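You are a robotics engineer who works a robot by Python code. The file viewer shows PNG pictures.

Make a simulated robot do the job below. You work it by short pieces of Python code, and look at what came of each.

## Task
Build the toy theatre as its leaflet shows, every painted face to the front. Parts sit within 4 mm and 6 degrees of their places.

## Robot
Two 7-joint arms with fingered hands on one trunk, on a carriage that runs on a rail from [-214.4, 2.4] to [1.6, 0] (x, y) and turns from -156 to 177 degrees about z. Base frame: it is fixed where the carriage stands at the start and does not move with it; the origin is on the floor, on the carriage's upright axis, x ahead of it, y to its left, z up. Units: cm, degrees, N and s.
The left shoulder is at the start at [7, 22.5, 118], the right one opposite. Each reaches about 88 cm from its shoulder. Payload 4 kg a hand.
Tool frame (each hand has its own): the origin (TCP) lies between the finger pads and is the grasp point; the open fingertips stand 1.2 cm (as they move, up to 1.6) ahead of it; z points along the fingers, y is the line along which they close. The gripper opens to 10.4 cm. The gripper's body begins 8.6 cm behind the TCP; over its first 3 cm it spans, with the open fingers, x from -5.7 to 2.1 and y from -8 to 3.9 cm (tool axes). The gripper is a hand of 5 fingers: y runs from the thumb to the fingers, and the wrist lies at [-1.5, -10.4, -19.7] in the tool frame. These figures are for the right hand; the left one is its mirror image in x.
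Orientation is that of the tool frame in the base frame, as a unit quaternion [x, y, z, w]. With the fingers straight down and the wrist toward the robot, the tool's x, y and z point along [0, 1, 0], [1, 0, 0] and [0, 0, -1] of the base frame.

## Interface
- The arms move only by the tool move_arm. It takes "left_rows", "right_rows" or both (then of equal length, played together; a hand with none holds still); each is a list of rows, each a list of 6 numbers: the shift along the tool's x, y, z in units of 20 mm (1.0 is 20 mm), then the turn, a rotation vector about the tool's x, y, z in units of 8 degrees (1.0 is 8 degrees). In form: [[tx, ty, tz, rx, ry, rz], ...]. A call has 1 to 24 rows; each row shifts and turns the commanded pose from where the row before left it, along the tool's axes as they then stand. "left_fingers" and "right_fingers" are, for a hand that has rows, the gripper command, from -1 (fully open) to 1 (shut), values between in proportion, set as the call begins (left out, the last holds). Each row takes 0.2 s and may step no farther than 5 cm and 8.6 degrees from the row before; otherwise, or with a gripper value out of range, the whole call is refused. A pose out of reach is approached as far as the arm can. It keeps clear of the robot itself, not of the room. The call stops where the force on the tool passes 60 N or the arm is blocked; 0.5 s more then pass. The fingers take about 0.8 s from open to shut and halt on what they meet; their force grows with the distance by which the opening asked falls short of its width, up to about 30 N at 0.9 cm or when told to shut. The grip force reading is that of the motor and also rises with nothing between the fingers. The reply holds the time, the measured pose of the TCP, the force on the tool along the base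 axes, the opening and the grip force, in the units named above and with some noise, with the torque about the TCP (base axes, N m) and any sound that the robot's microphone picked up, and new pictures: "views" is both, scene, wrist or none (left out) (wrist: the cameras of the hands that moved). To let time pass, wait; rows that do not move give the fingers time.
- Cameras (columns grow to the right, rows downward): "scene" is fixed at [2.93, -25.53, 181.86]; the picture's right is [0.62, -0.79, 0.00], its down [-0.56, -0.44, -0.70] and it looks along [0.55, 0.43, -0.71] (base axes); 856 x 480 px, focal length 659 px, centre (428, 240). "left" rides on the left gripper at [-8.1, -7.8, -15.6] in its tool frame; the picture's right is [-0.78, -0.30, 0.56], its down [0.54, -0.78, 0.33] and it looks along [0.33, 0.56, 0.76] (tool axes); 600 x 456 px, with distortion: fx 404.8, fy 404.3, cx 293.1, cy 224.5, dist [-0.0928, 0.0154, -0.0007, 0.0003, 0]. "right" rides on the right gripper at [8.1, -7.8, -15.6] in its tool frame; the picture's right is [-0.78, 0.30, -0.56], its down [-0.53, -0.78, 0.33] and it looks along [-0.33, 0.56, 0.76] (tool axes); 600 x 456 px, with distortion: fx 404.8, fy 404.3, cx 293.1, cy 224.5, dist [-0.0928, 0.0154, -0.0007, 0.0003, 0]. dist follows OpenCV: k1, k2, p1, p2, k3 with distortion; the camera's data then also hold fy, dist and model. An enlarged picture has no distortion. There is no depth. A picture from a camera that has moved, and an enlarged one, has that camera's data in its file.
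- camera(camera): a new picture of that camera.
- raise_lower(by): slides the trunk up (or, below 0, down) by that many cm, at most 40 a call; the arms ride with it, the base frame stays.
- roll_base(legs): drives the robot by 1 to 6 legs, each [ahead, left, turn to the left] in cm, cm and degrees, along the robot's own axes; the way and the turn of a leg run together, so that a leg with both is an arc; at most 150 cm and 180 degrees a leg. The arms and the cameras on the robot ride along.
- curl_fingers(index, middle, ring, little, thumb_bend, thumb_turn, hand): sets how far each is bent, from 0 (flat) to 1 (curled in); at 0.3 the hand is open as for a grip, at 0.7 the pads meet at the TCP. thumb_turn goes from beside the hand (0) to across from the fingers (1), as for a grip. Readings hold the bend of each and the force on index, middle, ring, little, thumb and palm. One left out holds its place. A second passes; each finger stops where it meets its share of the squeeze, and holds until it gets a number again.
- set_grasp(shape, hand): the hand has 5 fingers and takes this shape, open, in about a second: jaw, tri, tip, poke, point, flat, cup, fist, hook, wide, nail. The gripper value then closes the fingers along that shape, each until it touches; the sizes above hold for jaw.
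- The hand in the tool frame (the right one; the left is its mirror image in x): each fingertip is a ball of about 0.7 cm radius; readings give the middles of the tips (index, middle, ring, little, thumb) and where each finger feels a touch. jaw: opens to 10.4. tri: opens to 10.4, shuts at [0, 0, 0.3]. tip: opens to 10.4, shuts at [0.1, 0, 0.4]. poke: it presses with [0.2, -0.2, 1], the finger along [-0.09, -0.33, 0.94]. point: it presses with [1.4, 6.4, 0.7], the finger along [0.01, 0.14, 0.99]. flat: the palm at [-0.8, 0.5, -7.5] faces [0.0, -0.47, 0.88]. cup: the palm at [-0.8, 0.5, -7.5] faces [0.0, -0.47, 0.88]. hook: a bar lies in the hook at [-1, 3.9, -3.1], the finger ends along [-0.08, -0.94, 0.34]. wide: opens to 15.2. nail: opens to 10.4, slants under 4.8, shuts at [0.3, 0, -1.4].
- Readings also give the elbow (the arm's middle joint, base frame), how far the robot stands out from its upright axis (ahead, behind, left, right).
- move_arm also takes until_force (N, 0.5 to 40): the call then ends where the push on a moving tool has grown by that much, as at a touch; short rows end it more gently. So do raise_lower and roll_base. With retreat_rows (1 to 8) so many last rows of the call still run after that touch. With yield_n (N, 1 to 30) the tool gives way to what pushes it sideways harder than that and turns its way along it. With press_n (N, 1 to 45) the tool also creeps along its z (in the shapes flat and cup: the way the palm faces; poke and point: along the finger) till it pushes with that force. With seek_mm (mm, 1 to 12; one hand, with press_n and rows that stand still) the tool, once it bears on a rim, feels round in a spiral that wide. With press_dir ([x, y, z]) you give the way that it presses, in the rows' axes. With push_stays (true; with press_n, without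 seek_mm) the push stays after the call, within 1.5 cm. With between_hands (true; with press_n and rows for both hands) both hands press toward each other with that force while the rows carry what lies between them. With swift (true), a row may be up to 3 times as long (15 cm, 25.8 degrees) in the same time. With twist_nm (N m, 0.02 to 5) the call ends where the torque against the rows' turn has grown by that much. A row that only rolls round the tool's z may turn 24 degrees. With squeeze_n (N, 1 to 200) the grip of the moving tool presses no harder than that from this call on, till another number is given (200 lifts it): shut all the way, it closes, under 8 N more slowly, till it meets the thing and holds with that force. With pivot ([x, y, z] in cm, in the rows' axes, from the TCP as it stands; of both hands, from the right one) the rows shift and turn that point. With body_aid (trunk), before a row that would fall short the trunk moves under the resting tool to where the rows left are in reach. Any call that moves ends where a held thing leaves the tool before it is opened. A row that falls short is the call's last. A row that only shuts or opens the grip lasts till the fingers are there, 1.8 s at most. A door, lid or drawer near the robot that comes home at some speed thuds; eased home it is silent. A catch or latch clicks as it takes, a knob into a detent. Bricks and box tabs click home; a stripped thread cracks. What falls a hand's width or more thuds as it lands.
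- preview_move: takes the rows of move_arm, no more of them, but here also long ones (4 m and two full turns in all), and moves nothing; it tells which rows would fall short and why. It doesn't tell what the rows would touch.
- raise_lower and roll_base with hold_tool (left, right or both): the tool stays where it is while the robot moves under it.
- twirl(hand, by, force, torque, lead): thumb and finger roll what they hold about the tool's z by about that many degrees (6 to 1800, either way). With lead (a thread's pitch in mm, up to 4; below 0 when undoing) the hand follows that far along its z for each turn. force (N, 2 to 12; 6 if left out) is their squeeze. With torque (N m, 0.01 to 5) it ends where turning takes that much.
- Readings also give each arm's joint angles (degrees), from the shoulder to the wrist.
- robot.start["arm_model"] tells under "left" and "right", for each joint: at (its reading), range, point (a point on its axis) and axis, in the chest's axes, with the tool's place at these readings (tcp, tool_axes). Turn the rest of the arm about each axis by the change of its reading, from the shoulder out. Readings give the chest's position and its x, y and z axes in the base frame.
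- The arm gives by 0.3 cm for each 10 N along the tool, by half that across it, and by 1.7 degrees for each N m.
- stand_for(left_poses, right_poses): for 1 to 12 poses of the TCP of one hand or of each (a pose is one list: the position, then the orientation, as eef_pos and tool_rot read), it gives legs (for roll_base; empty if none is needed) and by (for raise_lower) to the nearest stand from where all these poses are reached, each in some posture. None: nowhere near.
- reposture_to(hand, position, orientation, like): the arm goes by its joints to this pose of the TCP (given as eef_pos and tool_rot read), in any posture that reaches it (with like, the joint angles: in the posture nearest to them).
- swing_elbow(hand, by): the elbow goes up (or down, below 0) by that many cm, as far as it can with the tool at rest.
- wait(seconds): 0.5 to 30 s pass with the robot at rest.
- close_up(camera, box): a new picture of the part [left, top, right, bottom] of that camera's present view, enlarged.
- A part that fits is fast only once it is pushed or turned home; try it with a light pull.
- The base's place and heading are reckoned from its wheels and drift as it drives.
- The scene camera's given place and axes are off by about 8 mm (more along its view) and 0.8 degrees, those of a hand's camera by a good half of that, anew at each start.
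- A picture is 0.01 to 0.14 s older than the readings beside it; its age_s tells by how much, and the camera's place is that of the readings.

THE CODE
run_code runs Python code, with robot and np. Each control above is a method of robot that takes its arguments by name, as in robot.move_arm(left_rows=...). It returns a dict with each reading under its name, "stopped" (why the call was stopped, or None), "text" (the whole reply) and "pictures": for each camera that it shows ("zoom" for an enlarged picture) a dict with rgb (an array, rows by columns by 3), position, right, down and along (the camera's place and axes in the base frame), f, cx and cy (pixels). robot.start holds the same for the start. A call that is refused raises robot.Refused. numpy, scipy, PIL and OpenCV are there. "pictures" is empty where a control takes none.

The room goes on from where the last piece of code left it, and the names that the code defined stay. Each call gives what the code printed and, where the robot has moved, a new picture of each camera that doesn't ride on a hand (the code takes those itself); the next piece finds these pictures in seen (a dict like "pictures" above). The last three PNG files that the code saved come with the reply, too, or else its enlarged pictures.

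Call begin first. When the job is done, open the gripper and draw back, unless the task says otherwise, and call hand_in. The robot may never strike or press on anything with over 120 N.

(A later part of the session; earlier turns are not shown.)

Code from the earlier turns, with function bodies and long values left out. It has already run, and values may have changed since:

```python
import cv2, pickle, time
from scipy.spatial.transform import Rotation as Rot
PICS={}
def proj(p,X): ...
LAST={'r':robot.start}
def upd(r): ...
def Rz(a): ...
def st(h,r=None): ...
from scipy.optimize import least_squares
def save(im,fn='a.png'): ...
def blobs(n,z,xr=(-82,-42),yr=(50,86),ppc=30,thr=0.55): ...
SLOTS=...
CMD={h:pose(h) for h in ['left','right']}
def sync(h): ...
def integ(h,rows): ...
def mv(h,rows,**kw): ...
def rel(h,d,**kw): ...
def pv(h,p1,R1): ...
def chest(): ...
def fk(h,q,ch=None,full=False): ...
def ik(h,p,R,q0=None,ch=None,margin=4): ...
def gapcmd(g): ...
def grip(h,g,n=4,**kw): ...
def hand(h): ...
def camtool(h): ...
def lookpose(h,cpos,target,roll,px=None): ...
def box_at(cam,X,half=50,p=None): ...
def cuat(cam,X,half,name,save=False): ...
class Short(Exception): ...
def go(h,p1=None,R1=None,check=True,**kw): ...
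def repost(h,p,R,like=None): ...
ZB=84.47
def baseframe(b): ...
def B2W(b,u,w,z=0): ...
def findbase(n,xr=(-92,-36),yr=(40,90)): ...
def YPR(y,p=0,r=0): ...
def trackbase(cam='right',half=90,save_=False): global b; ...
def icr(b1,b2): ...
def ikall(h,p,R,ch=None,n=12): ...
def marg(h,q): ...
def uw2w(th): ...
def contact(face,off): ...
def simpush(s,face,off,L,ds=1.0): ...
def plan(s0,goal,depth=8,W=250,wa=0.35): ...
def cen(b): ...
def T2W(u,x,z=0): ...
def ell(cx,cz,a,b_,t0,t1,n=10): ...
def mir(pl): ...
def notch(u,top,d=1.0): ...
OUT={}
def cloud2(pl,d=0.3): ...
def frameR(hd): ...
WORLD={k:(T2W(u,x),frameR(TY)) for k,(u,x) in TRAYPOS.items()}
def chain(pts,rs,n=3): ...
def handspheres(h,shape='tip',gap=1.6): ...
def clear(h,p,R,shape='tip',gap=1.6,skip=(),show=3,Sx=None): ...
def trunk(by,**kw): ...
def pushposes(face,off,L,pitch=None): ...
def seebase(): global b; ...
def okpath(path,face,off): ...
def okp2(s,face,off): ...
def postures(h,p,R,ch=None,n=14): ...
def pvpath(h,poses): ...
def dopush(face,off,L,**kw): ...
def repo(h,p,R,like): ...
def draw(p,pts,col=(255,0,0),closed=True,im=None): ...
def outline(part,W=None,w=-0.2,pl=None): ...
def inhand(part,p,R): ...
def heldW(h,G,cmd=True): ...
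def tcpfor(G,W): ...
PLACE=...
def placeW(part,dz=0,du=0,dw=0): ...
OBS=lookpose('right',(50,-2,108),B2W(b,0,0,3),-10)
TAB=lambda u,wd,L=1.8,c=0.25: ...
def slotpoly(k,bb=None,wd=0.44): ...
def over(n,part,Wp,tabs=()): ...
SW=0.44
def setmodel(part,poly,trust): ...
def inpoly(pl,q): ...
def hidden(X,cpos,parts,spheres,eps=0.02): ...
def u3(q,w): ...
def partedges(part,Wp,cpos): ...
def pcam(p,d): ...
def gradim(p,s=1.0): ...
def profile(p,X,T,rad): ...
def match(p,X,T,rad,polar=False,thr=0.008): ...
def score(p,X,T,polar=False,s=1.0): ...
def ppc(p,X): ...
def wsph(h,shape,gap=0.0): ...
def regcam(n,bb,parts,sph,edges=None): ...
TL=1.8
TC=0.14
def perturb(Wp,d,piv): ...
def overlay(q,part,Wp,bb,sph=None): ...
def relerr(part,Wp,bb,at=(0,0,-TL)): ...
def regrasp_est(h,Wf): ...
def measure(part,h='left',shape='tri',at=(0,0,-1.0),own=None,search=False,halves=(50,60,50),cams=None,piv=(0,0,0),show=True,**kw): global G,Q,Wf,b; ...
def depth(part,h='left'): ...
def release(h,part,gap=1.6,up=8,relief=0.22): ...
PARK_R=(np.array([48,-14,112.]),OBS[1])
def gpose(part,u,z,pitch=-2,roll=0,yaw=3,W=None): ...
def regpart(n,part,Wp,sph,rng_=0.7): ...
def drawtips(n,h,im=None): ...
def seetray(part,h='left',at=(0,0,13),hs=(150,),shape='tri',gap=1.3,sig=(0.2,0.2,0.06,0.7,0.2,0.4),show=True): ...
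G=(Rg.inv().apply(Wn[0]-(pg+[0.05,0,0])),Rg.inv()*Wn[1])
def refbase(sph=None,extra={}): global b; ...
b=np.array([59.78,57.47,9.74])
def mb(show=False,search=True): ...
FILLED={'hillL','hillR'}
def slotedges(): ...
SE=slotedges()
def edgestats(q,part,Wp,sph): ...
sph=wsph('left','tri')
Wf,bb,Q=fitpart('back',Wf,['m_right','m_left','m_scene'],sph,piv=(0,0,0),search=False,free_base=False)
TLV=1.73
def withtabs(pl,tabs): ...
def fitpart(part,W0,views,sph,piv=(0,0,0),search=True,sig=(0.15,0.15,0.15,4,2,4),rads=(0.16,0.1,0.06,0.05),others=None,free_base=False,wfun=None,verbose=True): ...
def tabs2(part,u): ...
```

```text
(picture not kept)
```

```python
r=go('left',*tcpfor(G,placeW('back',TL-0.45)),step=0.1,until_force=2.0); print('shoulder',depth('back')); hand('left')
mb(True); tabs2('back',7)
```

```text
left p=[ 66.45  59.17 101.05] ypr=[10.1  -3.42  1.82] F=[0.4 0.1 0.1] gap=0.01 gf=9.2 J=[69, 60, -46, 58, 65, -64, 1] stop=stopped in row 6 (left hand): the force on the tool changed by as much as was asked; the commanded pose now lies on the row's line, as far along as the tool got
shoulder 1.88
left tri gap 0.01 bend [0.69, 0.69, 1.0, 1.0, 0.7, 1.0] tips [[-0.88, 0.64, 0.42], [0.82, 0.7, 0.47], [2.47, -0.45, -6.53], [3.75, -0.59, -6.92], [-0.07, -0.79, 0.27]] ff [4.5, 3.5, 0.0, 0.0, 8.2, 0.0] gf 9.2
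fit d [ 0.06  0.01 -0.12 -0.27  0.21 -1.79] ['r 176:0.09 159:0.04', 'l 145:0.05 46:0.11', 's 286:0.15 171:0.08']
tab err (u,w,z), rot [-0.   -0.03 -0.04] [-0.29 -0.02 -1.83]
   tabs [-0.    0.2  -0.04] [-0.01 -0.25 -0.04]
at 390 s; pictures: scene, a.png
```

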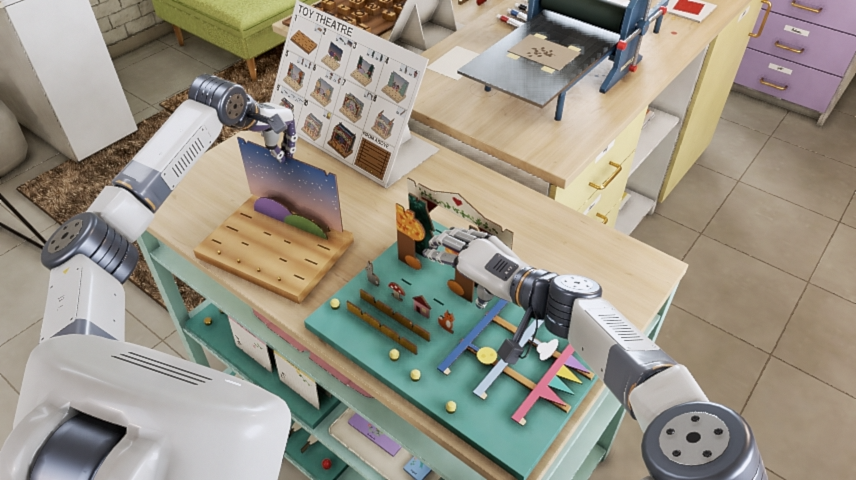

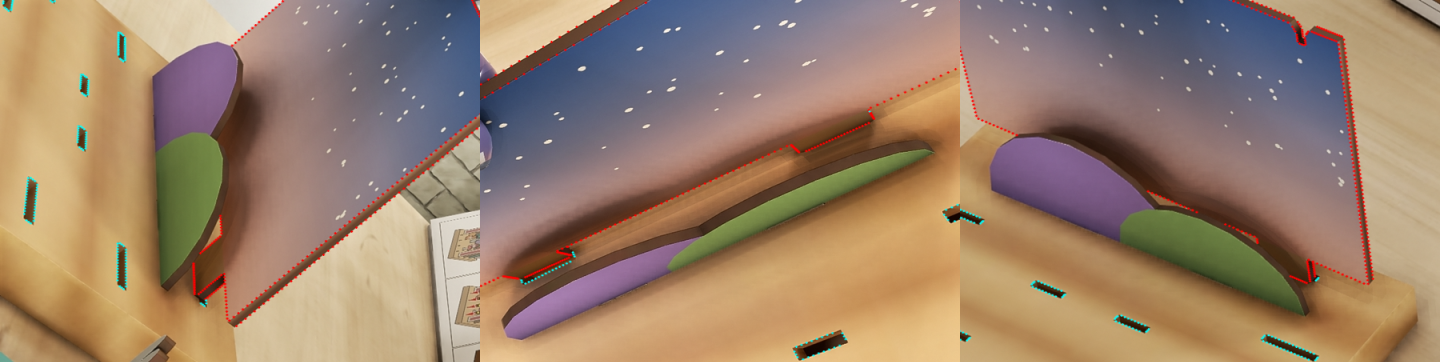

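```python
def turn_about(h,pt,Rw):
    p,R=CMD[h]; return pt+Rw.apply(p-pt),Rw*R
pd=[float(x) for x in CMD['left'][1].inv().apply([0,0,-1])]
p1,R1=turn_about('left',Wf[0],Rz(3.5))
r=go('left',p1,R1,nmin=14,press_n=1.5,press_dir=pd,check=False); print('shoulder',depth('back')); hand('left')
mb(True); tabs2('back',7)
```

```text
left p=[ 66.48  59.22 101.01] ypr=[13.52 -3.49  1.87] F=[-0.9  0.1  0.8] gap=0.01 gf=8.7 J=[68, 60, -47, 60, 62, -65, 6] stop=None
shoulder 1.72
left tri gap 0.01 bend [0.7, 0.7, 1.0, 1.0, 0.7, 1.0] tips [[-0.88, 0.64, 0.42], [0.84, 0.73, 0.41], [2.47, -0.45, -6.53], [3.75, -0.59, -6.92], [-0.07, -0.79, 0.27]] ff [4.1, 4.4, 0.1, 0.1, 8.4, 0.0] gf 8.7
fit d [-0.03 -0.09  0.04  0.63  0.04 -1.88] ['r 173:0.10 170:0.04', 'l 168:0.07 55:0.11', 's 294:0.17 178:0.08']
tab err (u,w,z), rot [-0.11  0.13 -0.04] [ 0.41  0.09 -0.29]
   tabs [-0.11  0.17 -0.03] [-0.11  0.1  -0.05]
at 394 s; pictures: scene, a.png
```

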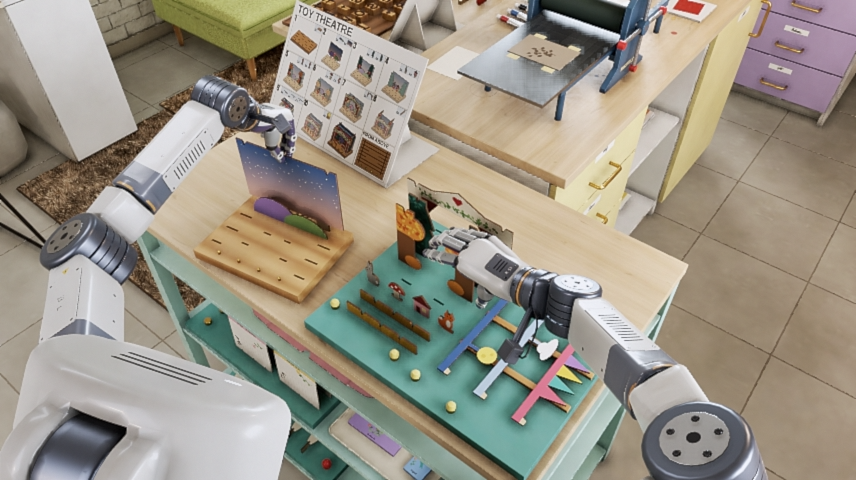

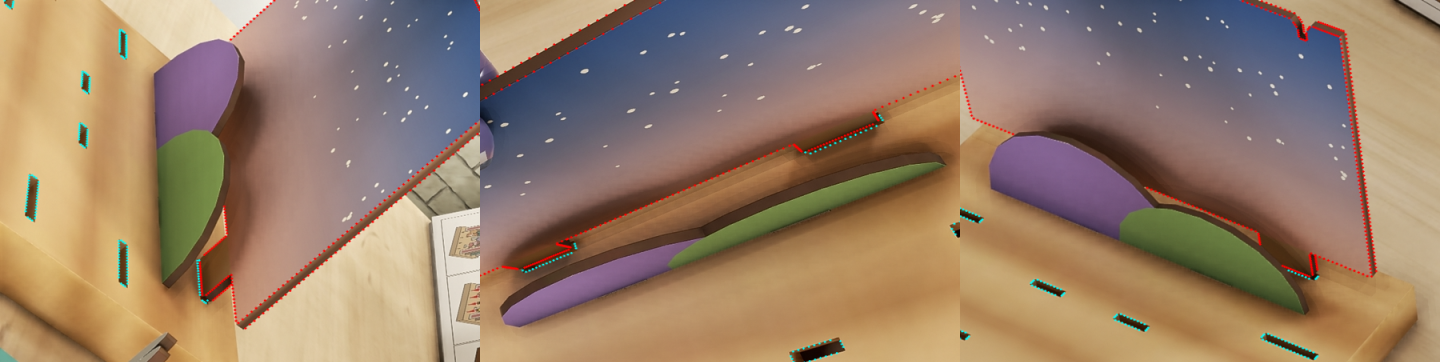

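```python
upd(robot.curl_fingers(index=0.7,middle=0.7,thumb_bend=0.7,hand='left')); hand('left')
for i in range(3):
    upd(robot.wait(seconds=0.7)); hand('left')
mb(); tabs2('back',7)
```

```text
left fingers gap 0.43 bend [0.69, 0.7, 1.0, 1.0, 0.68, 1.0] tips [[-0.8, 0.73, 0.36], [1.05, 0.73, 0.39], [2.47, -0.45, -6.53], [3.75, -0.59, -6.92], [-0.01, -0.98, 0.32]] ff [0.0, 2.3, 0.0, 0.0, 2.3, 0.0] gf 2.6
left fingers gap 0.43 bend [0.69, 0.7, 1.0, 1.0, 0.68, 1.0] tips [[-0.8, 0.73, 0.36], [1.1, 0.7, 0.45], [2.47, -0.45, -6.53], [3.75, -0.59, -6.92], [0.14, -1.01, 0.37]] ff [0.0, 2.3, 0.0, 0.0, 2.4, 0.0] gf 2.3
left fingers gap 0.43 bend [0.69, 0.7, 1.0, 1.0, 0.68, 1.0] tips [[-0.8, 0.73, 0.36], [1.1, 0.7, 0.45], [2.47, -0.45, -6.53], [3.75, -0.59, -6.92], [0.14, -1.01, 0.37]] ff [0.1, 2.3, 0.1, 0.1, 2.2, 0.1] gf 2.0
left fingers gap 0.43 bend [0.69, 0.7, 1.0, 1.0, 0.68, 1.0] tips [[-0.8, 0.73, 0.36], [1.1, 0.7, 0.45], [2.47, -0.45, -6.53], [3.75, -0.59, -6.92], [0.14, -1.01, 0.37]] ff [0.0, 2.2, 0.1, 0.0, 2.3, 0.0] gf 2.6
fit d [ 0.02 -0.12  0.    0.38  0.08 -0.03] ['r 177:0.09 171:0.04', 'l 168:0.07 56:0.09', 's 298:0.17 178:0.08']
tab err (u,w,z), rot [-0.11  0.12 -0.04] [ 0.79  0.17 -0.32]
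   tabs [-0.11  0.16 -0.02] [-0.11  0.08 -0.07]
at 397 s; pictures: scene, a.png
```

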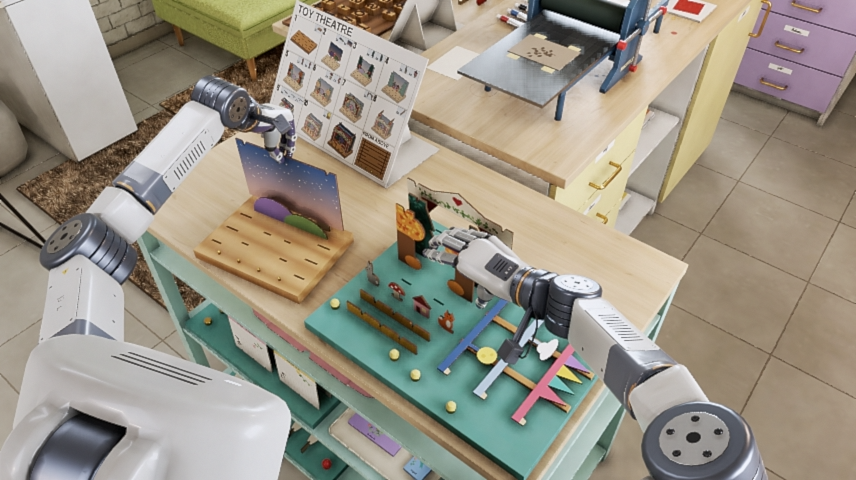

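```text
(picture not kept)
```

```python
mv('left',[[0]*6],squeeze_n=200)
upd(robot.curl_fingers(index=0.69,middle=0.685,thumb_bend=0.68,hand='left')); hand('left')
pg,Rg=gpose('back',0,13.3,pitch=-2,yaw=1.5,W=Wf)
print(pg,CMD['left'][0])
go('left',pg,Rg,step=0.3,astep=0.6,until_force=2.5); hand('left')
upd(robot.curl_fingers(index=0.715,middle=0.71,thumb_bend=0.71,hand='left')); upd(robot.wait(seconds=0.5)); hand('left')
G=regrasp_est('left',Wf); mb(True); tabs2('back',7)
```

```text
left fingers gap 0.55 bend [0.69, 0.67, 1.0, 1.0, 0.67, 1.0] tips [[-0.56, 0.78, 0.42], [1.11, 1.02, 0.42], [2.47, -0.45, -6.53], [3.75, -0.59, -6.92], [-0.05, -1.09, 0.34]] ff [0.0, 0.1, 0.0, 0.0, 0.0, 0.1] gf 0.1
[66.36 58.65 99.88] [ 66.48  59.22 101.01]
left p=[66.38 58.75 99.78] ypr=[11.03 -2.47  0.25] F=[ 0.6  0.4 -0.4] gap=0.56 gf=0.0 J=[67, 60, -46, 58, 66, -64, 2] stop=None
left fingers gap 0.56 bend [0.69, 0.67, 1.0, 1.0, 0.67, 1.0] tips [[-0.56, 0.78, 0.42], [1.11, 1.02, 0.42], [2.47, -0.45, -6.53], [3.75, -0.59, -6.92], [-0.05, -1.09, 0.34]] ff [0.0, 0.1, 0.0, 0.0, 0.1, 0.0] gf 0.0
left fingers gap 0.01 bend [0.71, 0.71, 1.0, 1.0, 0.7, 1.0] tips [[-0.71, 0.53, 0.28], [1.05, 0.45, 0.16], [2.47, -0.45, -6.53], [3.75, -0.59, -6.92], [-0.01, -0.88, 0.23]] ff [7.0, 5.6, 0.0, 0.0, 12.8, 0.0] gf 12.6
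fit d [ 0.19 -0.18 -0.06 -0.29  0.48  1.38] ['r 176:0.10 171:0.03', 'l 156:0.05 43:0.08', 's 284:0.14 176:0.09']
tab err (u,w,z), rot [-0.06 -0.13 -0.11] [0.5  0.64 1.07]
   tabs [-0.05 -0.26 -0.04] [-0.06  0.   -0.19]
at 402 s; pictures: scene, a.png
```

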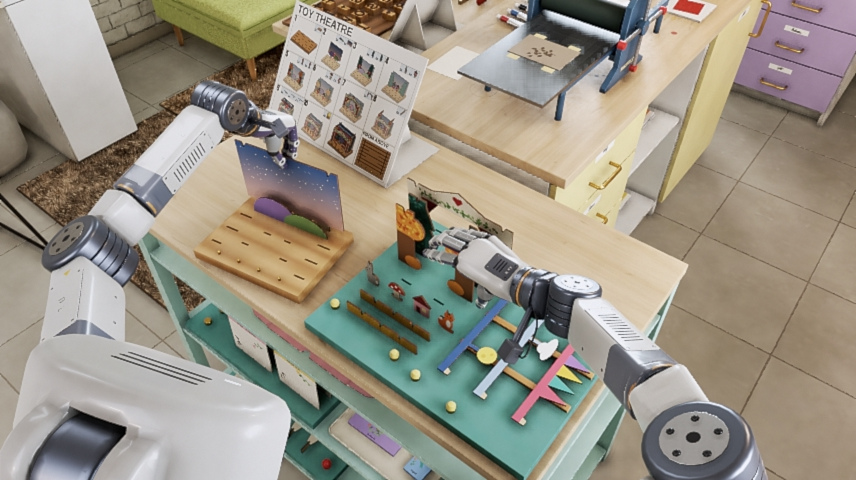

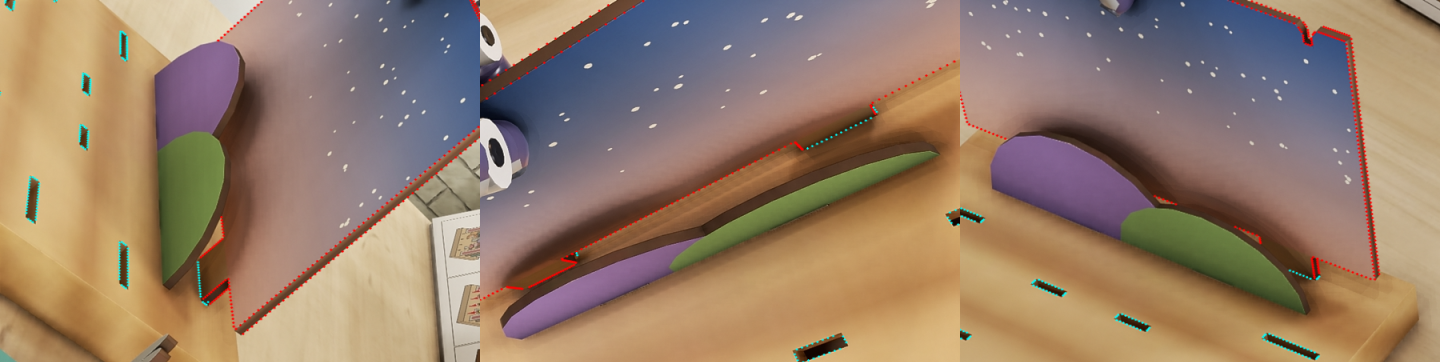

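```python
for i in range(4):
    eL=relerr('back',Wf,b,(-7,0,-TL))[0]; 
    if eL[2]<-0.12: break
    piv_=Wf[0]+Wf[1].apply([7,0,-TL]); ang=np.degrees(eL[1]/14)*1.1
    p1,R1=turn_about('left',piv_,Rz(ang)); go('left',p1+[0,0,-0.02],R1,nmin=4,until_force=4)
    mb(search=False); tabs2('back',7)
```

```text
left p=[66.56 58.68 99.87] ypr=[ 9.81 -2.62  0.26] F=[ 0.1  0.  -0.6] gap=0.01 gf=12.5 J=[67, 60, -46, 57, 66, -64, 0] stop=None
fit d [ 0.05 -0.07  0.04 -0.23  0.07  0.97] ['r 169:0.09 170:0.03', 'l 164:0.06 44:0.13', 's 280:0.18 176:0.08']
tab err (u,w,z), rot [-0.03 -0.11 -0.09] [0.29 0.7  0.87]
   tabs [-0.03 -0.22 -0.01] [-0.03 -0.01 -0.18]
left p=[66.54 58.59 99.94] ypr=[ 8.84 -2.62  0.29] F=[ 0.4 -0.4  0.1] gap=0.01 gf=13.1 J=[68, 59, -46, 56, 67, -64, -2] stop=None
fit d [ 0.04  0.03 -0.   -0.5   0.14  0.86] ['r 169:0.08 169:0.03', 'l 174:0.05 48:0.07', 's 281:0.18 177:0.08']
tab err (u,w,z), rot [-0.03 -0.09 -0.11] [-0.2   0.83  0.74]
   tabs [-0.03 -0.18 -0.01] [-0.03  0.   -0.22]
left p=[66.54 58.58 99.94] ypr=[ 8.18 -2.3   0.32] F=[-0.8 -0.6 -0.1] gap=0.01 gf=13.0 J=[68, 59, -45, 56, 67, -64, -2] stop=None
fit d [ 0.   -0.1   0.02 -0.02  0.01  0.81] ['r 169:0.11 169:0.05', 'l 177:0.04 44:0.08', 's 281:0.18 178:0.09']
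tab err (u,w,z), rot [-0.03 -0.09 -0.12] [-0.2   0.84  0.74]
   tabs [-0.03 -0.18 -0.02] [-0.03  0.   -0.22]
left p=[66.58 58.57 99.91] ypr=[ 7.21 -2.37  0.26] F=[-0.2 -1.4  0.6] gap=0.01 gf=12.9 J=[68, 59, -45, 55, 68, -64, -4] stop=None
fit d [ 0.03 -0.06  0.   -0.14  0.12  0.74] ['r 169:0.12 168:0.03', 'l 178:0.04 44:0.09', 's 279:0.15 178:0.08']
tab err (u,w,z), rot [-0.04 -0.08 -0.14] [-0.33  0.97  0.67]
   tabs [-0.03 -0.17 -0.02] [-0.04 -0.   -0.25]
at 406 s; pictures: scene, a.png
```

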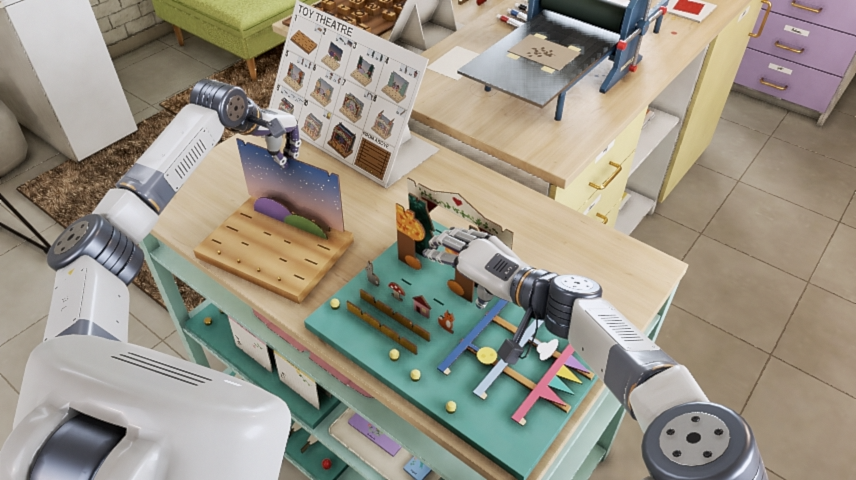

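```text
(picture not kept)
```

```python
for i in range(4):
    eL=relerr('back',Wf,b,(-7,0,-TL))[0]; 
    if eL[2]<-0.1 or eL[1]>0.03: break
    piv_=Wf[0]+Wf[1].apply([7,0,-TL])
    p1,R1=turn_about('left',piv_,Rz(-1.3)); go('left',p1+[0,0,0.01],R1,nmin=4,until_force=4)
    mb(search=False); tabs2('back',7)
hand('left')
```

```text
left p=[66.87 58.65 99.77] ypr=[ 6.15 -2.45  0.36] F=[-0.2 -1.6  2.6] gap=0.02 gf=13.2 J=[68, 58, -45, 54, 69, -64, -6] stop=None
fit d [-0.01 -0.01 -0.01 -0.56 -0.03  1.27] ['r 169:0.10 168:0.04', 'l 174:0.05 43:0.07', 's 280:0.19 177:0.08']
tab err (u,w,z), rot [-0.04 -0.08 -0.13] [-0.87  0.94  0.65]
   tabs [-0.04 -0.16 -0.02] [-0.04 -0.   -0.25]
left p=[66.98 58.66 99.73] ypr=[ 4.78 -2.36  0.14] F=[ 1.1 -0.6  1.3] gap=0.07 gf=13.0 J=[69, 58, -45, 52, 70, -64, -9] stop=None
fit d [-0.01  0.03 -0.01 -0.73 -0.06  1.24] ['r 168:0.09 169:0.03', 'l 170:0.06 47:0.09', 's 282:0.18 178:0.09']
tab err (u,w,z), rot [-0.03 -0.09 -0.13] [-1.58  0.91  0.6 ]
   tabs [-0.03 -0.16 -0.02] [-0.04 -0.01 -0.24]
left p=[67.19 58.75 99.64] ypr=[ 3.4  -2.28  0.26] F=[-0.8  0.1 -0.2] gap=0.07 gf=12.8 J=[69, 57, -44, 51, 70, -65, -11] stop=None
fit d [ 0.04  0.05 -0.07 -0.31  0.14  0.27] ['r 168:0.10 168:0.03', 'l 149:0.06 63:0.09', 's 285:0.18 178:0.08']
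tab err (u,w,z), rot [-0.04  0.03 -0.19] [-1.88  1.07 -0.43]
   tabs [-0.03  0.09 -0.06] [-0.04 -0.02 -0.32]
left fingers gap 0.07 bend [0.71, 0.71, 1.0, 1.0, 0.7, 1.0] tips [[-0.73, 0.55, 0.33], [1.13, 0.44, 0.13], [2.47, -0.45, -6.53], [3.75, -0.59, -6.92], [-0.02, -0.89, 0.3]] ff [8.4, 4.7, 0.1, 0.0, 13.1, 0.0] gf 12.8
at 410 s; pictures: scene, a.png
```

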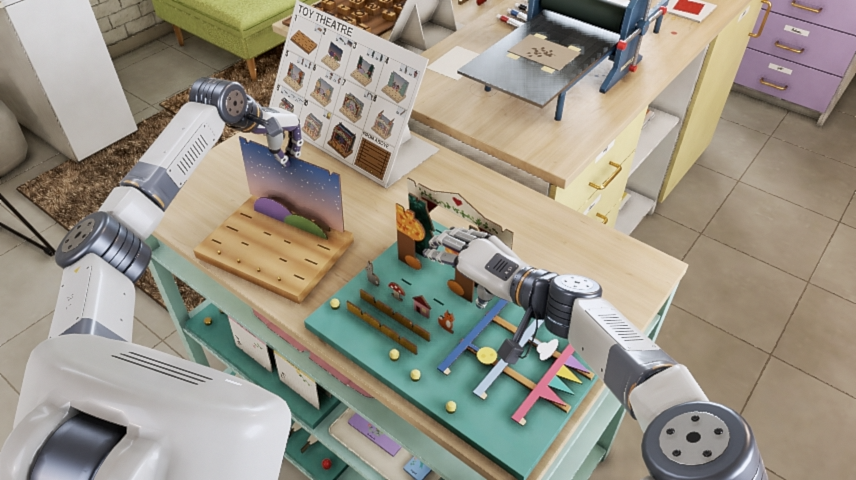

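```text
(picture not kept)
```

```python
pn,Rn=gpose('back',0,13.3,pitch=-2,yaw=3.5,W=placeW('back',TL-0.3)); pc,Rc=CMD['left']; print(pn,pc)
for fr in (0.4,0.7,1.0):
    p1=pc+(pn-pc)*fr; p1[2]=pc[2]-0.08*fr; R1=Rc*Rot.from_rotvec((Rc.inv()*Rn).as_rotvec()*fr)
    W_=Wf; go('left',p1,R1,nmin=5,until_force=4); G=regrasp_est('left',W_)
    mb(search=True); tabs2('back',7)
    if relerr('back',Wf,b,(-7,0,-TL))[0][2]<-0.14: break
```

```text
[66.46 58.6  99.63] [67.29 58.76 99.83]
left p=[66.82 58.58 99.56] ypr=[ 7.22 -2.2   0.1 ] F=[-1.2 -0.4  0.5] gap=0.02 gf=13.2 J=[68, 58, -45, 55, 68, -64, -4] stop=None
fit d [ 0.02 -0.33 -0.12  1.05  0.08  0.68] ['r 166:0.15 167:0.04', 'l 155:0.05 50:0.07', 's 275:0.22 176:0.08']
tab err (u,w,z), rot [-0.05 -0.   -0.31] [-0.83  1.15  0.24]
   tabs [-0.04 -0.03 -0.17] [-0.05  0.03 -0.45]
at 411 s; pictures: scene, a.png
```

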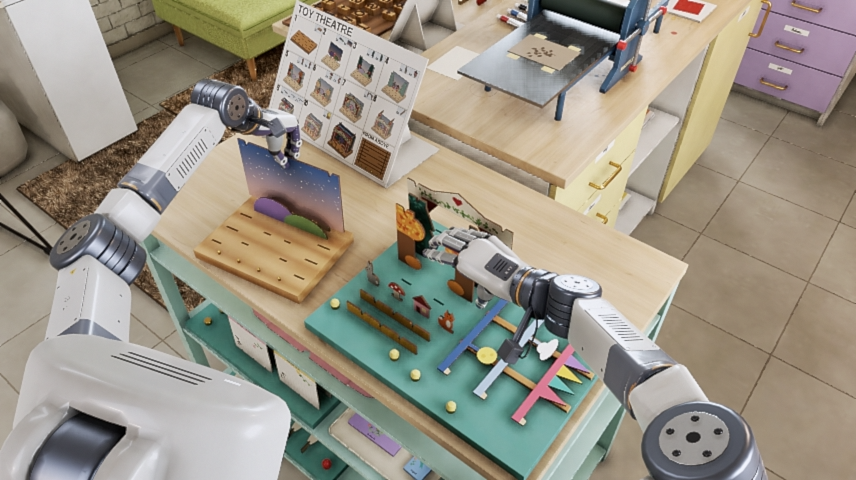

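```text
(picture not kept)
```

```python
p1,R1=tcpfor(G,placeW('back',TL-0.5)); R1=Rz(2)*R1
r=go('left',p1,R1,nmin=4,until_force=5); print(depth('back'))
r=go('left',p1+[0,0,-(TL-0.5)-0.25],R1,step=0.2,until_force=5); print(depth('back')); hand('left')
G=regrasp_est('left',placeW('back',0.05)); mb(True); tabs2('back',7)
```

```text
left p=[66.49 58.83 99.57] ypr=[ 8.87 -2.77 -0.95] F=[ 0.2  0.1 -0.1] gap=0.01 gf=12.6 J=[67, 59, -44, 56, 68, -64, -2] stop=None
1.26
left p=[66.62 58.96 98.1 ] ypr=[ 8.95 -3.01 -1.05] F=[-0.6 -0.2  2.7] gap=0.01 gf=13.1 J=[65, 59, -44, 56, 68, -62, -2] stop=None
-0.21
left fingers gap 0.01 bend [0.71, 0.71, 1.0, 1.0, 0.7, 1.0] tips [[-0.7, 0.48, 0.26], [1.15, 0.47, 0.1], [2.47, -0.45, -6.53], [3.75, -0.59, -6.92], [0.05, -0.87, 0.3]] ff [6.8, 6.4, 0.1, 0.0, 13.5, 0.1] gf 13.1
fit d [-0.06 -0.02 -0.04  0.17 -0.01  0.15] ['r 116:0.15 182:0.03', 'l 35:0.07 43:0.05', 's 219:0.17 210:0.08']
tab err (u,w,z), rot [-0.06  0.03 -1.79] [ 0.17 -0.01  0.15]
   tabs [-0.06  0.01 -1.79] [-0.06  0.05 -1.78]
at 414 s; pictures: scene, a.png
```

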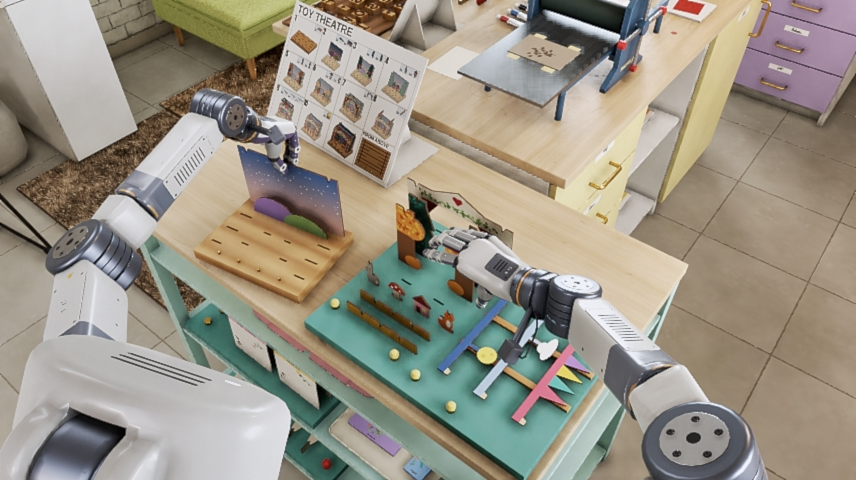

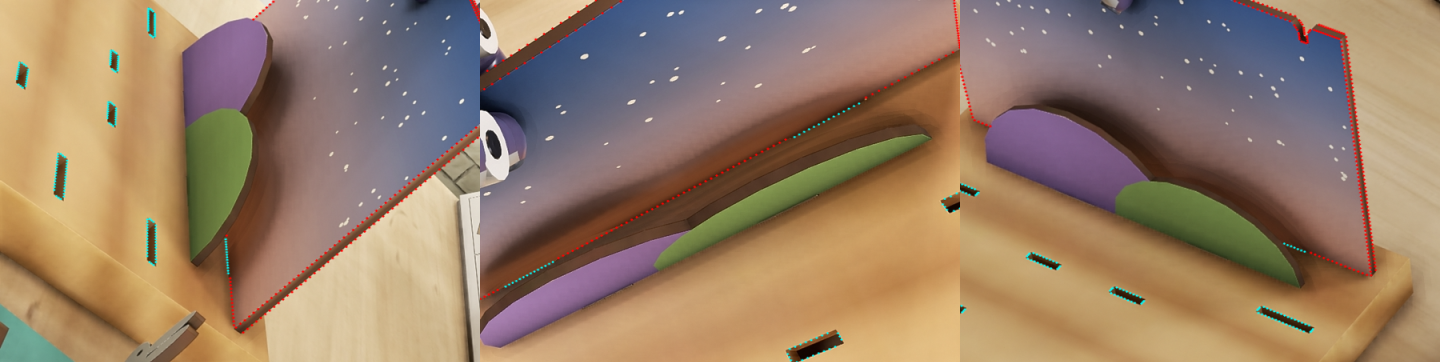

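```python
def curl(h,i,m=None,t=None,**kw):
    return upd(robot.curl_fingers(index=i,middle=i if m is None else m,thumb_bend=i if t is None else t,hand=h,**kw))
def release(h,part,bend=0.65,up=8,relief=0.18,mid=None):
    rel(h,[0,0,relief],verbose=False); curl(h,bend,mid)
    WORLD[part]=placeW(part) if part in PLACE else heldW(h,G)
    rel(h,[0,0,min(up,2.5)],step=0.8,until_force=3,verbose=False)
    if up>2.5 and not LAST['r']['stopped']: rel(h,[0,0,up-2.5],verbose=False)
    print(st(h))
release('left','back',up=12); hand('left'); FILLED|={'backL','backR'}; SE=slotedges()
go('right',*PARK_R)
for part in ['firL','firR']:
  for z in [13.4,13.7]:
    for pitch in [0,-2,-4]:
        p,R=gpose(part,0,z,pitch,yaw=1); print(part,z,pitch,clear('left',p,R,'tri',1.2,[part],2)[0],clear('left',*gpose(part,0,z,pitch,yaw=1,W=placeW(part)),'tri',1.2,[part],1)[0])
cuat('left',CMD['left'][0],100,'a',True)
```

```text
left p=[ 66.6   59.01 110.06] ypr=[ 9.2  -2.93 -0.97] F=[ 0.3 -0.6  0.4] gap=1.32 gf=0.0 J=[81, 56, -43, 51, 63, -76, -5] stop=None
left fingers gap 1.32 bend [0.65, 0.65, 1.0, 1.0, 0.64, 1.0] tips [[-0.53, 1.28, 0.38], [1.08, 1.3, 0.45], [2.47, -0.45, -6.53], [3.75, -0.59, -6.92], [0.06, -1.33, 0.32]] ff [0.0, 0.0, 0.0, 0.1, 0.0, 0.0] gf 0.0
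right p=[ 48.   -13.96 112.1 ] ypr=[ 95.83 -36.56 -14.63] F=[-0.3 -0.5  1.1] gap=10.4 gf=0.1 J=[140, 57, -148, 110, -162, -46, -115] stop=None
firL 13.4 0 [(-0.27, 'pros', [0.9, 3.2, -1.6]), (0.4, 'treeL', [0.0, -2.4, -1.8])] [(0.38, 'back', [0.9, 3.2, -1.6])]
firL 13.4 -2 [(-0.15, 'pros', [0.9, 3.2, -1.6]), (0.31, 'treeL', [0.0, -2.4, -1.8])] [(0.49, 'back', [0.9, 3.2, -1.6])]
firL 13.4 -4 [(-0.03, 'pros', [0.9, 3.2, -1.6]), (0.22, 'treeL', [0.0, -2.4, -1.8])] [(0.6, 'back', [0.9, 3.2, -1.6])]
firL 13.7 0 [(-0.07, 'pros', [0.9, 3.2, -1.6]), (0.54, 'treeL', [0.0, -2.4, -1.8])] [(0.5, 'back', [0.9, 3.2, -1.6])]
firL 13.7 -2 [(0.06, 'pros', [0.9, 3.2, -1.6]), (0.43, 'treeL', [0.0, -2.4, -1.8])] [(0.62, 'back', [0.9, 3.2, -1.6])]
firL 13.7 -4 [(0.19, 'pros', [0.9, 3.2, -1.6]), (0.33, 'treeL', [0.0, -2.4, -1.8])] [(0.74, 'back', [0.9, 3.2, -1.6])]
firR 13.4 0 [(-0.28, 'pros', [0.9, 3.2, -1.6]), (0.4, 'treeR', [0.0, -2.4, -1.8])] [(0.38, 'back', [0.9, 3.2, -1.6])]
firR 13.4 -2 [(-0.17, 'pros', [0.9, 3.2, -1.6]), (0.31, 'treeR', [0.0, -2.4, -1.8])] [(0.49, 'back', [0.9, 3.2, -1.6])]
firR 13.4 -4 [(-0.05, 'pros', [0.9, 3.2, -1.6]), (0.22, 'treeR', [0.0, -2.4, -1.8])] [(0.6, 'back', [0.9, 3.2, -1.6])]
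firR 13.7 0 [(-0.1, 'pros', [0.9, 3.2, -1.6]), (0.54, 'treeR', [0.0, -2.4, -1.8])] [(0.5, 'back', [0.9, 3.2, -1.6])]
firR 13.7 -2 [(0.02, 'pros', [0.9, 3.2, -1.6]), (0.43, 'treeR', [0.0, -2.4, -1.8])] [(0.62, 'back', [0.9, 3.2, -1.6])]
firR 13.7 -4 [(0.15, 'pros', [0.9, 3.2, -1.6]), (0.33, 'treeR', [0.0, -2.4, -1.8])] [(0.74, 'back', [0.9, 3.2, -1.6])]
at 421 s; pictures: scene, a.png
```

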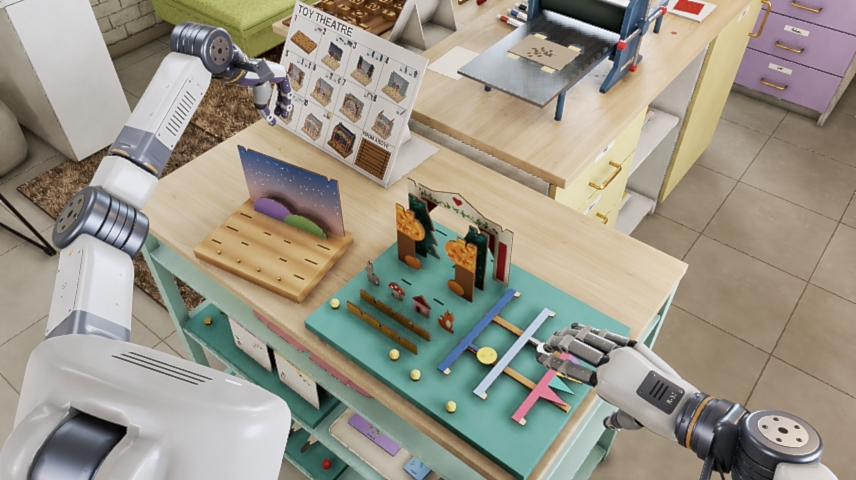

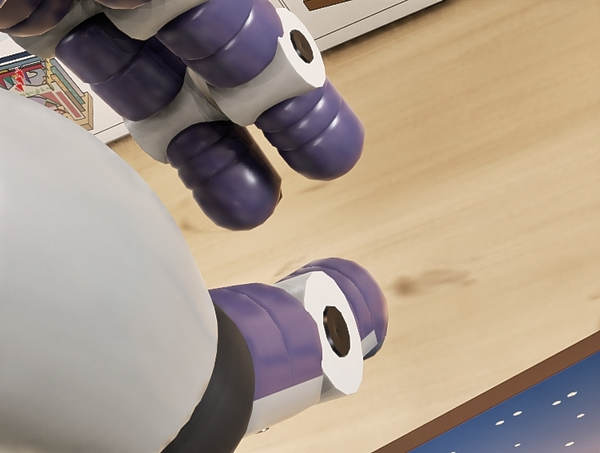

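```python
def safez(h,z):
    if CMD[h][0][2]<z-0.01: go(h,np.r_[CMD[h][0][:2],z],None,verbose=False)
def approach(part,u,z,pitch=-3,roll=0,yaw=1,h='left',woff=0,zsafe=106,hov=3.5,see=True,at=None,hs=(150,),shape='tri'):
    global pg,Rg
    pg,Rg=gpose(part,u,z,pitch,roll,yaw); safez(h,zsafe)
    go(h,np.r_[pg[:2],max(zsafe,pg[2]+hov)],Rg,verbose=False); go(h,pg+[0,0,hov],Rg,step=1.5,verbose=False)
    if see: seetray(part,h,at=(u,0,z) if at is None else at,hs=hs,shape=shape)
    pg,Rg=gpose(part,u,z,pitch,roll,yaw); wv=WORLD[part][1].apply([0,1,0])*woff
    go(h,pg+wv+[0,0,hov-0.6],Rg,step=1,verbose=False)
    r=go(h,pg+wv,Rg,step=0.5,until_force=2.5); print(LAST['r'][h+'_finger forces']); return not r['stopped']
def take(part,h='left',bends=(0.715,0.71,0.71),lift=2.7):
    global G
    go(h,pg,Rg,verbose=False)
    curl(h,*bends); upd(robot.wait(seconds=0.5)); print(st(h)); hand(h)
    G=inhand(part,*CMD[h]); del WORLD[part]
    r=rel(h,[0,0,lift],step=0.45,until_force=8); hand(h); return not r['stopped']
curl('left',0.655)
ok=approach('firL',0.25,13.6,woff=-0.12,at=(0,0,12))
```

```text
fit d [-0.02 -0.04  0.    0.    0.    0.02] ['l 65:0.04']
firL shift at grip [-0.12 -0.25  0.  ]
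left p=[74.23 31.73 97.86] ypr=[ 0.33 -2.75 -0.17] F=[-0.7  0.6  0. ] gap=1.32 gf=0.1 J=[70, 39, -54, 68, 52, -67, 23] stop=None
[0.1, 0.0, 0.0, 0.0, 0.0, 0.0]
at 428 s; pictures: scene, a.png
```

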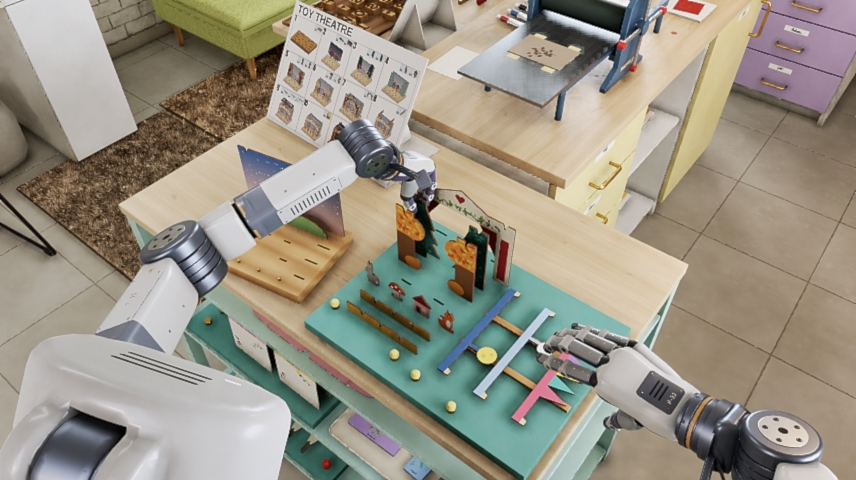

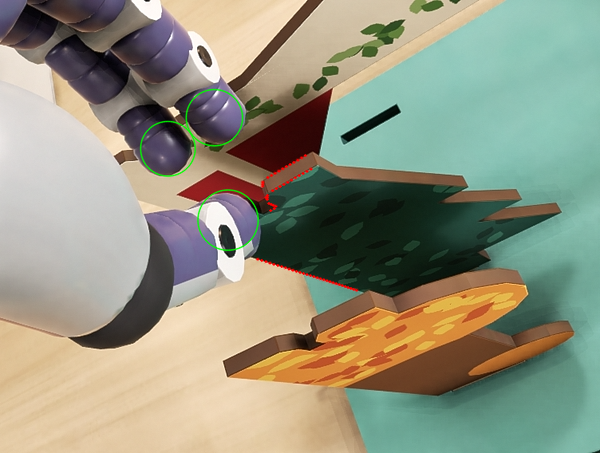

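```python
ok=take('firL')
def carry(part,h='left',zc=118,hover=TL+1.5,**kw):
    safez(h,zc); p1,R1=tcpfor(G,placeW(part,hover,**kw))
    go(h,np.r_[p1[:2],max(zc,p1[2])],R1,step=2,astep=3,verbose=False); go(h,p1+[0,0,min(4,max(0,zc-p1[2]))],R1,step=2,verbose=False); go(h,p1,R1,step=0.8,until_force=3)
if ok:
    carry('firL'); go('right',*OBS,verbose=False); refbase(wsph('left','tri'),{'firL':heldW('left',G)})
    measure('firL',own=(0,0,0),at=(0,0,2),search=True,piv=(0.25,0,13.6),halves=(70,80,70),sig=(0.2,0.15,0.2,2.5,2,3))
```

```text
left p=[74.34 31.73 97.88] ypr=[ 0.33 -2.75 -0.17] F=[1.8 0.4 0.7] gap=0.07 gf=8.4 J=[70, 39, -54, 68, 52, -67, 22] stop=None
left fingers gap 0.07 bend [0.72, 0.72, 1.0, 1.0, 0.7, 1.0] tips [[-0.52, 0.08, 0.21], [0.9, 0.16, 0.32], [2.47, -0.45, -6.53], [3.75, -0.59, -6.92], [0.08, -1.28, 0.48]] ff [4.7, 3.9, 0.1, 0.0, 8.3, 0.0] gf 8.4
left p=[ 74.47  31.57 100.71] ypr=[ 0.33 -2.75 -0.17] F=[ 0.2 -0.3  0.4] gap=0.05 gf=9.9 J=[73, 38, -53, 68, 52, -70, 22] stop=None
left fingers gap 0.05 bend [0.71, 0.71, 1.0, 1.0, 0.69, 1.0] tips [[-0.5, 0.32, 0.34], [1.21, 0.43, 0.04], [2.47, -0.45, -6.53], [3.75, -0.59, -6.92], [0.09, -1.01, 0.25]] ff [5.8, 3.7, 0.0, 0.0, 9.5, 0.0] gf 9.9
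left p=[ 60.36  67.42 101.75] ypr=[10.8  -2.86  0.14] F=[-1.1  1.   0.1] gap=0.13 gf=10.0 J=[66, 68, -41, 53, 74, -65, -12] stop=None
base [59.82 57.47  9.71] 280 0.07 mm
fit d [-0.01  0.04  0.12 -2.01  5.83 11.84] ['r 157:0.14 184:0.04', 'l 82:0.03 37:0.11', 's 108:0.10 90:0.05']
tab err (u,w,z), rot [-1.5  -0.7   1.73] [-2.01  5.83 11.84]
at 446 s; pictures: scene, a.png
```

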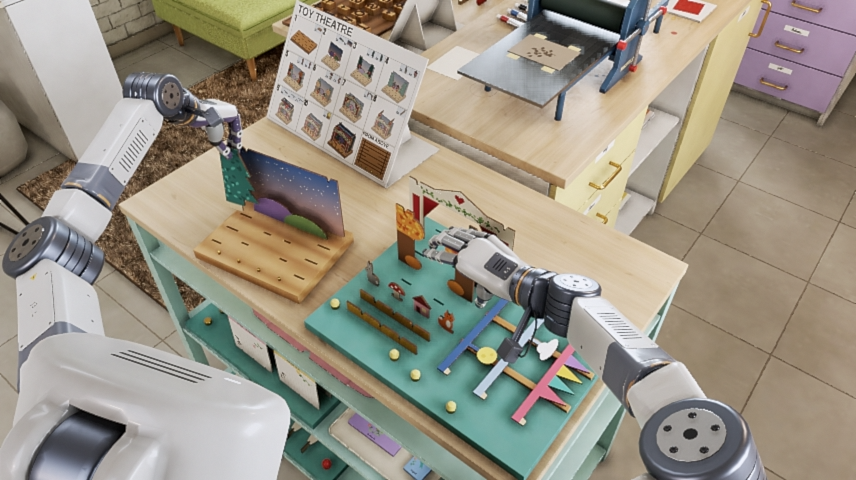

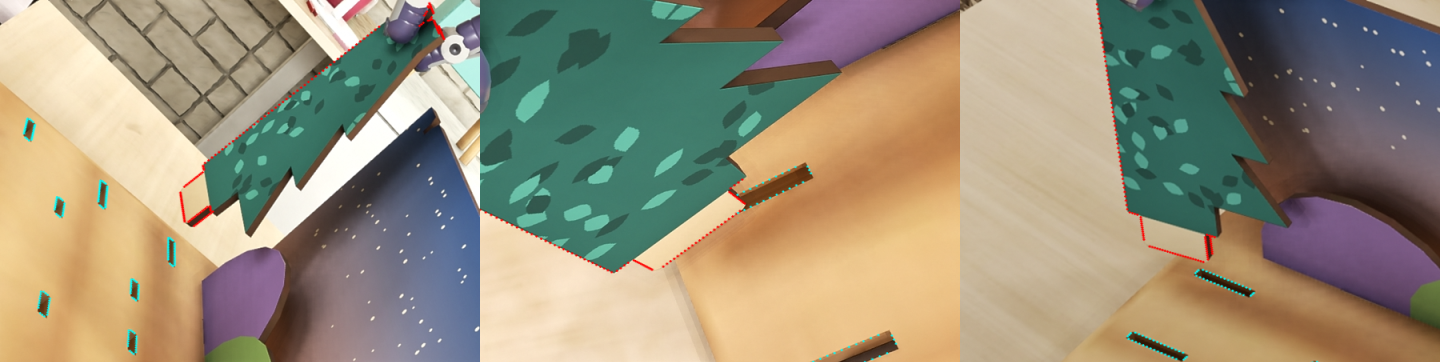

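```python
def align(part,mf,h='left',hover=0.35,n=5,tol=(0.07,0.035,0.5)):
    for i in range(n):
        go(h,*tcpfor(G,placeW(part,TL+hover)),step=0.4,astep=1.5,verbose=False); upd(robot.wait(seconds=0.5))
        mf(search=(i==0)); e,a=relerr(part,Wf,b)
        if abs(e[0])<tol[0] and abs(e[1])<tol[1] and abs(a[2])<tol[2] and abs(a[0])<1 and abs(a[1])<1: return True
    return False
def insert(part,mf,h='left',tries=4,lim=2.5):
    global G
    for k in range(tries):
        r=go(h,*tcpfor(G,placeW(part,TL-0.55)),step=0.12,until_force=lim,verbose=False); d=depth(part,h); print('try',k,'shoulder',d,LAST['r'][h+'_contact_force'])
        G0=G; mf(search=True); e,a=relerr(part,Wf,b)
        if e[2]<-0.25: break
        sync_z=relerr(part,heldW(h,G),b)[0][2]
        rel(h,[0,0,0.45],verbose=False); upd(robot.wait(seconds=0.5)); mf(search=True)
        align(part,mf,h,n=3)
    else: return False
    r=go(h,*tcpfor(G,placeW(part,-0.25)),step=0.2,until_force=5,verbose=False); print('pushed: shoulder',depth(part,h),LAST['r'][h+'_contact_force'])
    G=regrasp_est(h,placeW(part,max(0,depth(part,h)))); mf(search=False,show=True)
    return relerr(part,Wf,b)[0][2]<-TL+0.1
def mwing(part):
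    def mf(search=False,show=False): measure(part,own=(0,0,0),at=(0,0,2),search=search,piv=(0,0,13.6),halves=(70,80,70),sig=(0.1,0.1,0.12,1.2,1.2,2),show=show,verbose=False)
    return mf
mf=mwing('firL')
go('left',*tcpfor(G,placeW('firL',TL+1.5)),step=0.4,astep=1.5); mf(True)
print(align('firL',mf)); hand('left')
```

```text
left p=[ 60.22  67.39 101.59] ypr=[-0.64 -5.39 -5.33] F=[0.8 0.2 0. ] gap=0.2 gf=10.2 J=[69, 64, -36, 39, 84, -70, -34] stop=None
tab err (u,w,z), rot [0.24 1.2  1.6 ] [ 4.7  -1.    0.93]
tab err (u,w,z), rot [0.07 0.02 0.35] [ 0.14 -0.13  0.08]
tab err (u,w,z), rot [0.06 0.01 0.36] [ 0.16 -0.13  0.1 ]
True
left fingers gap 0.2 bend [0.68, 0.71, 1.0, 1.0, 0.7, 1.0] tips [[-0.75, 0.92, 0.43], [1.0, 0.52, 0.2], [2.47, -0.45, -6.53], [3.75, -0.59, -6.92], [-0.08, -0.71, 0.25]] ff [4.5, 5.4, 0.1, 0.0, 9.8, 0.0] gf 9.7
at 451 s; pictures: scene, a.png
```

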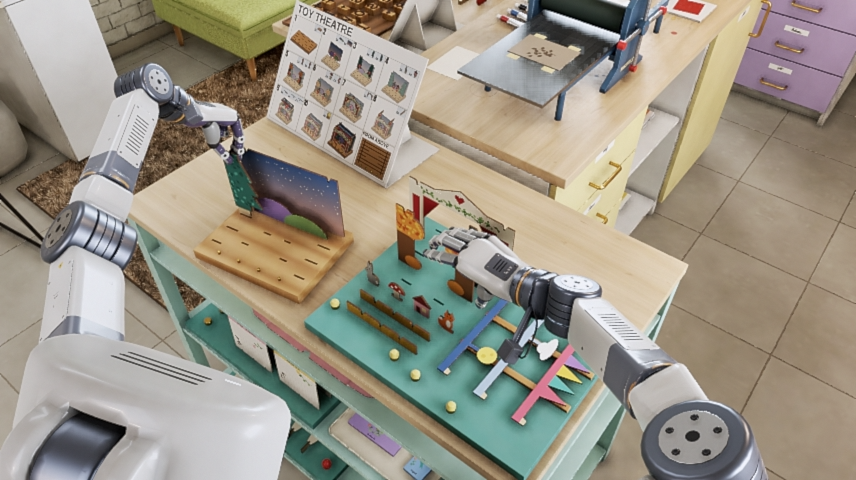

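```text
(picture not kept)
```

```python
ok=insert('firL',mf); print(ok)
```

```text
try 0 shoulder 1.3 [-0.3, 0.8, -0.7]
tab err (u,w,z), rot [ 0.02  0.02 -0.49] [ 0.2  -0.04  0.15]
pushed: shoulder -0.02 [0.4, 0.8, 3.5]
tab err (u,w,z), rot [-0.02  0.01 -1.8 ] [0.17 0.14 0.09]
True
at 455 s; pictures: scene, a.png
```

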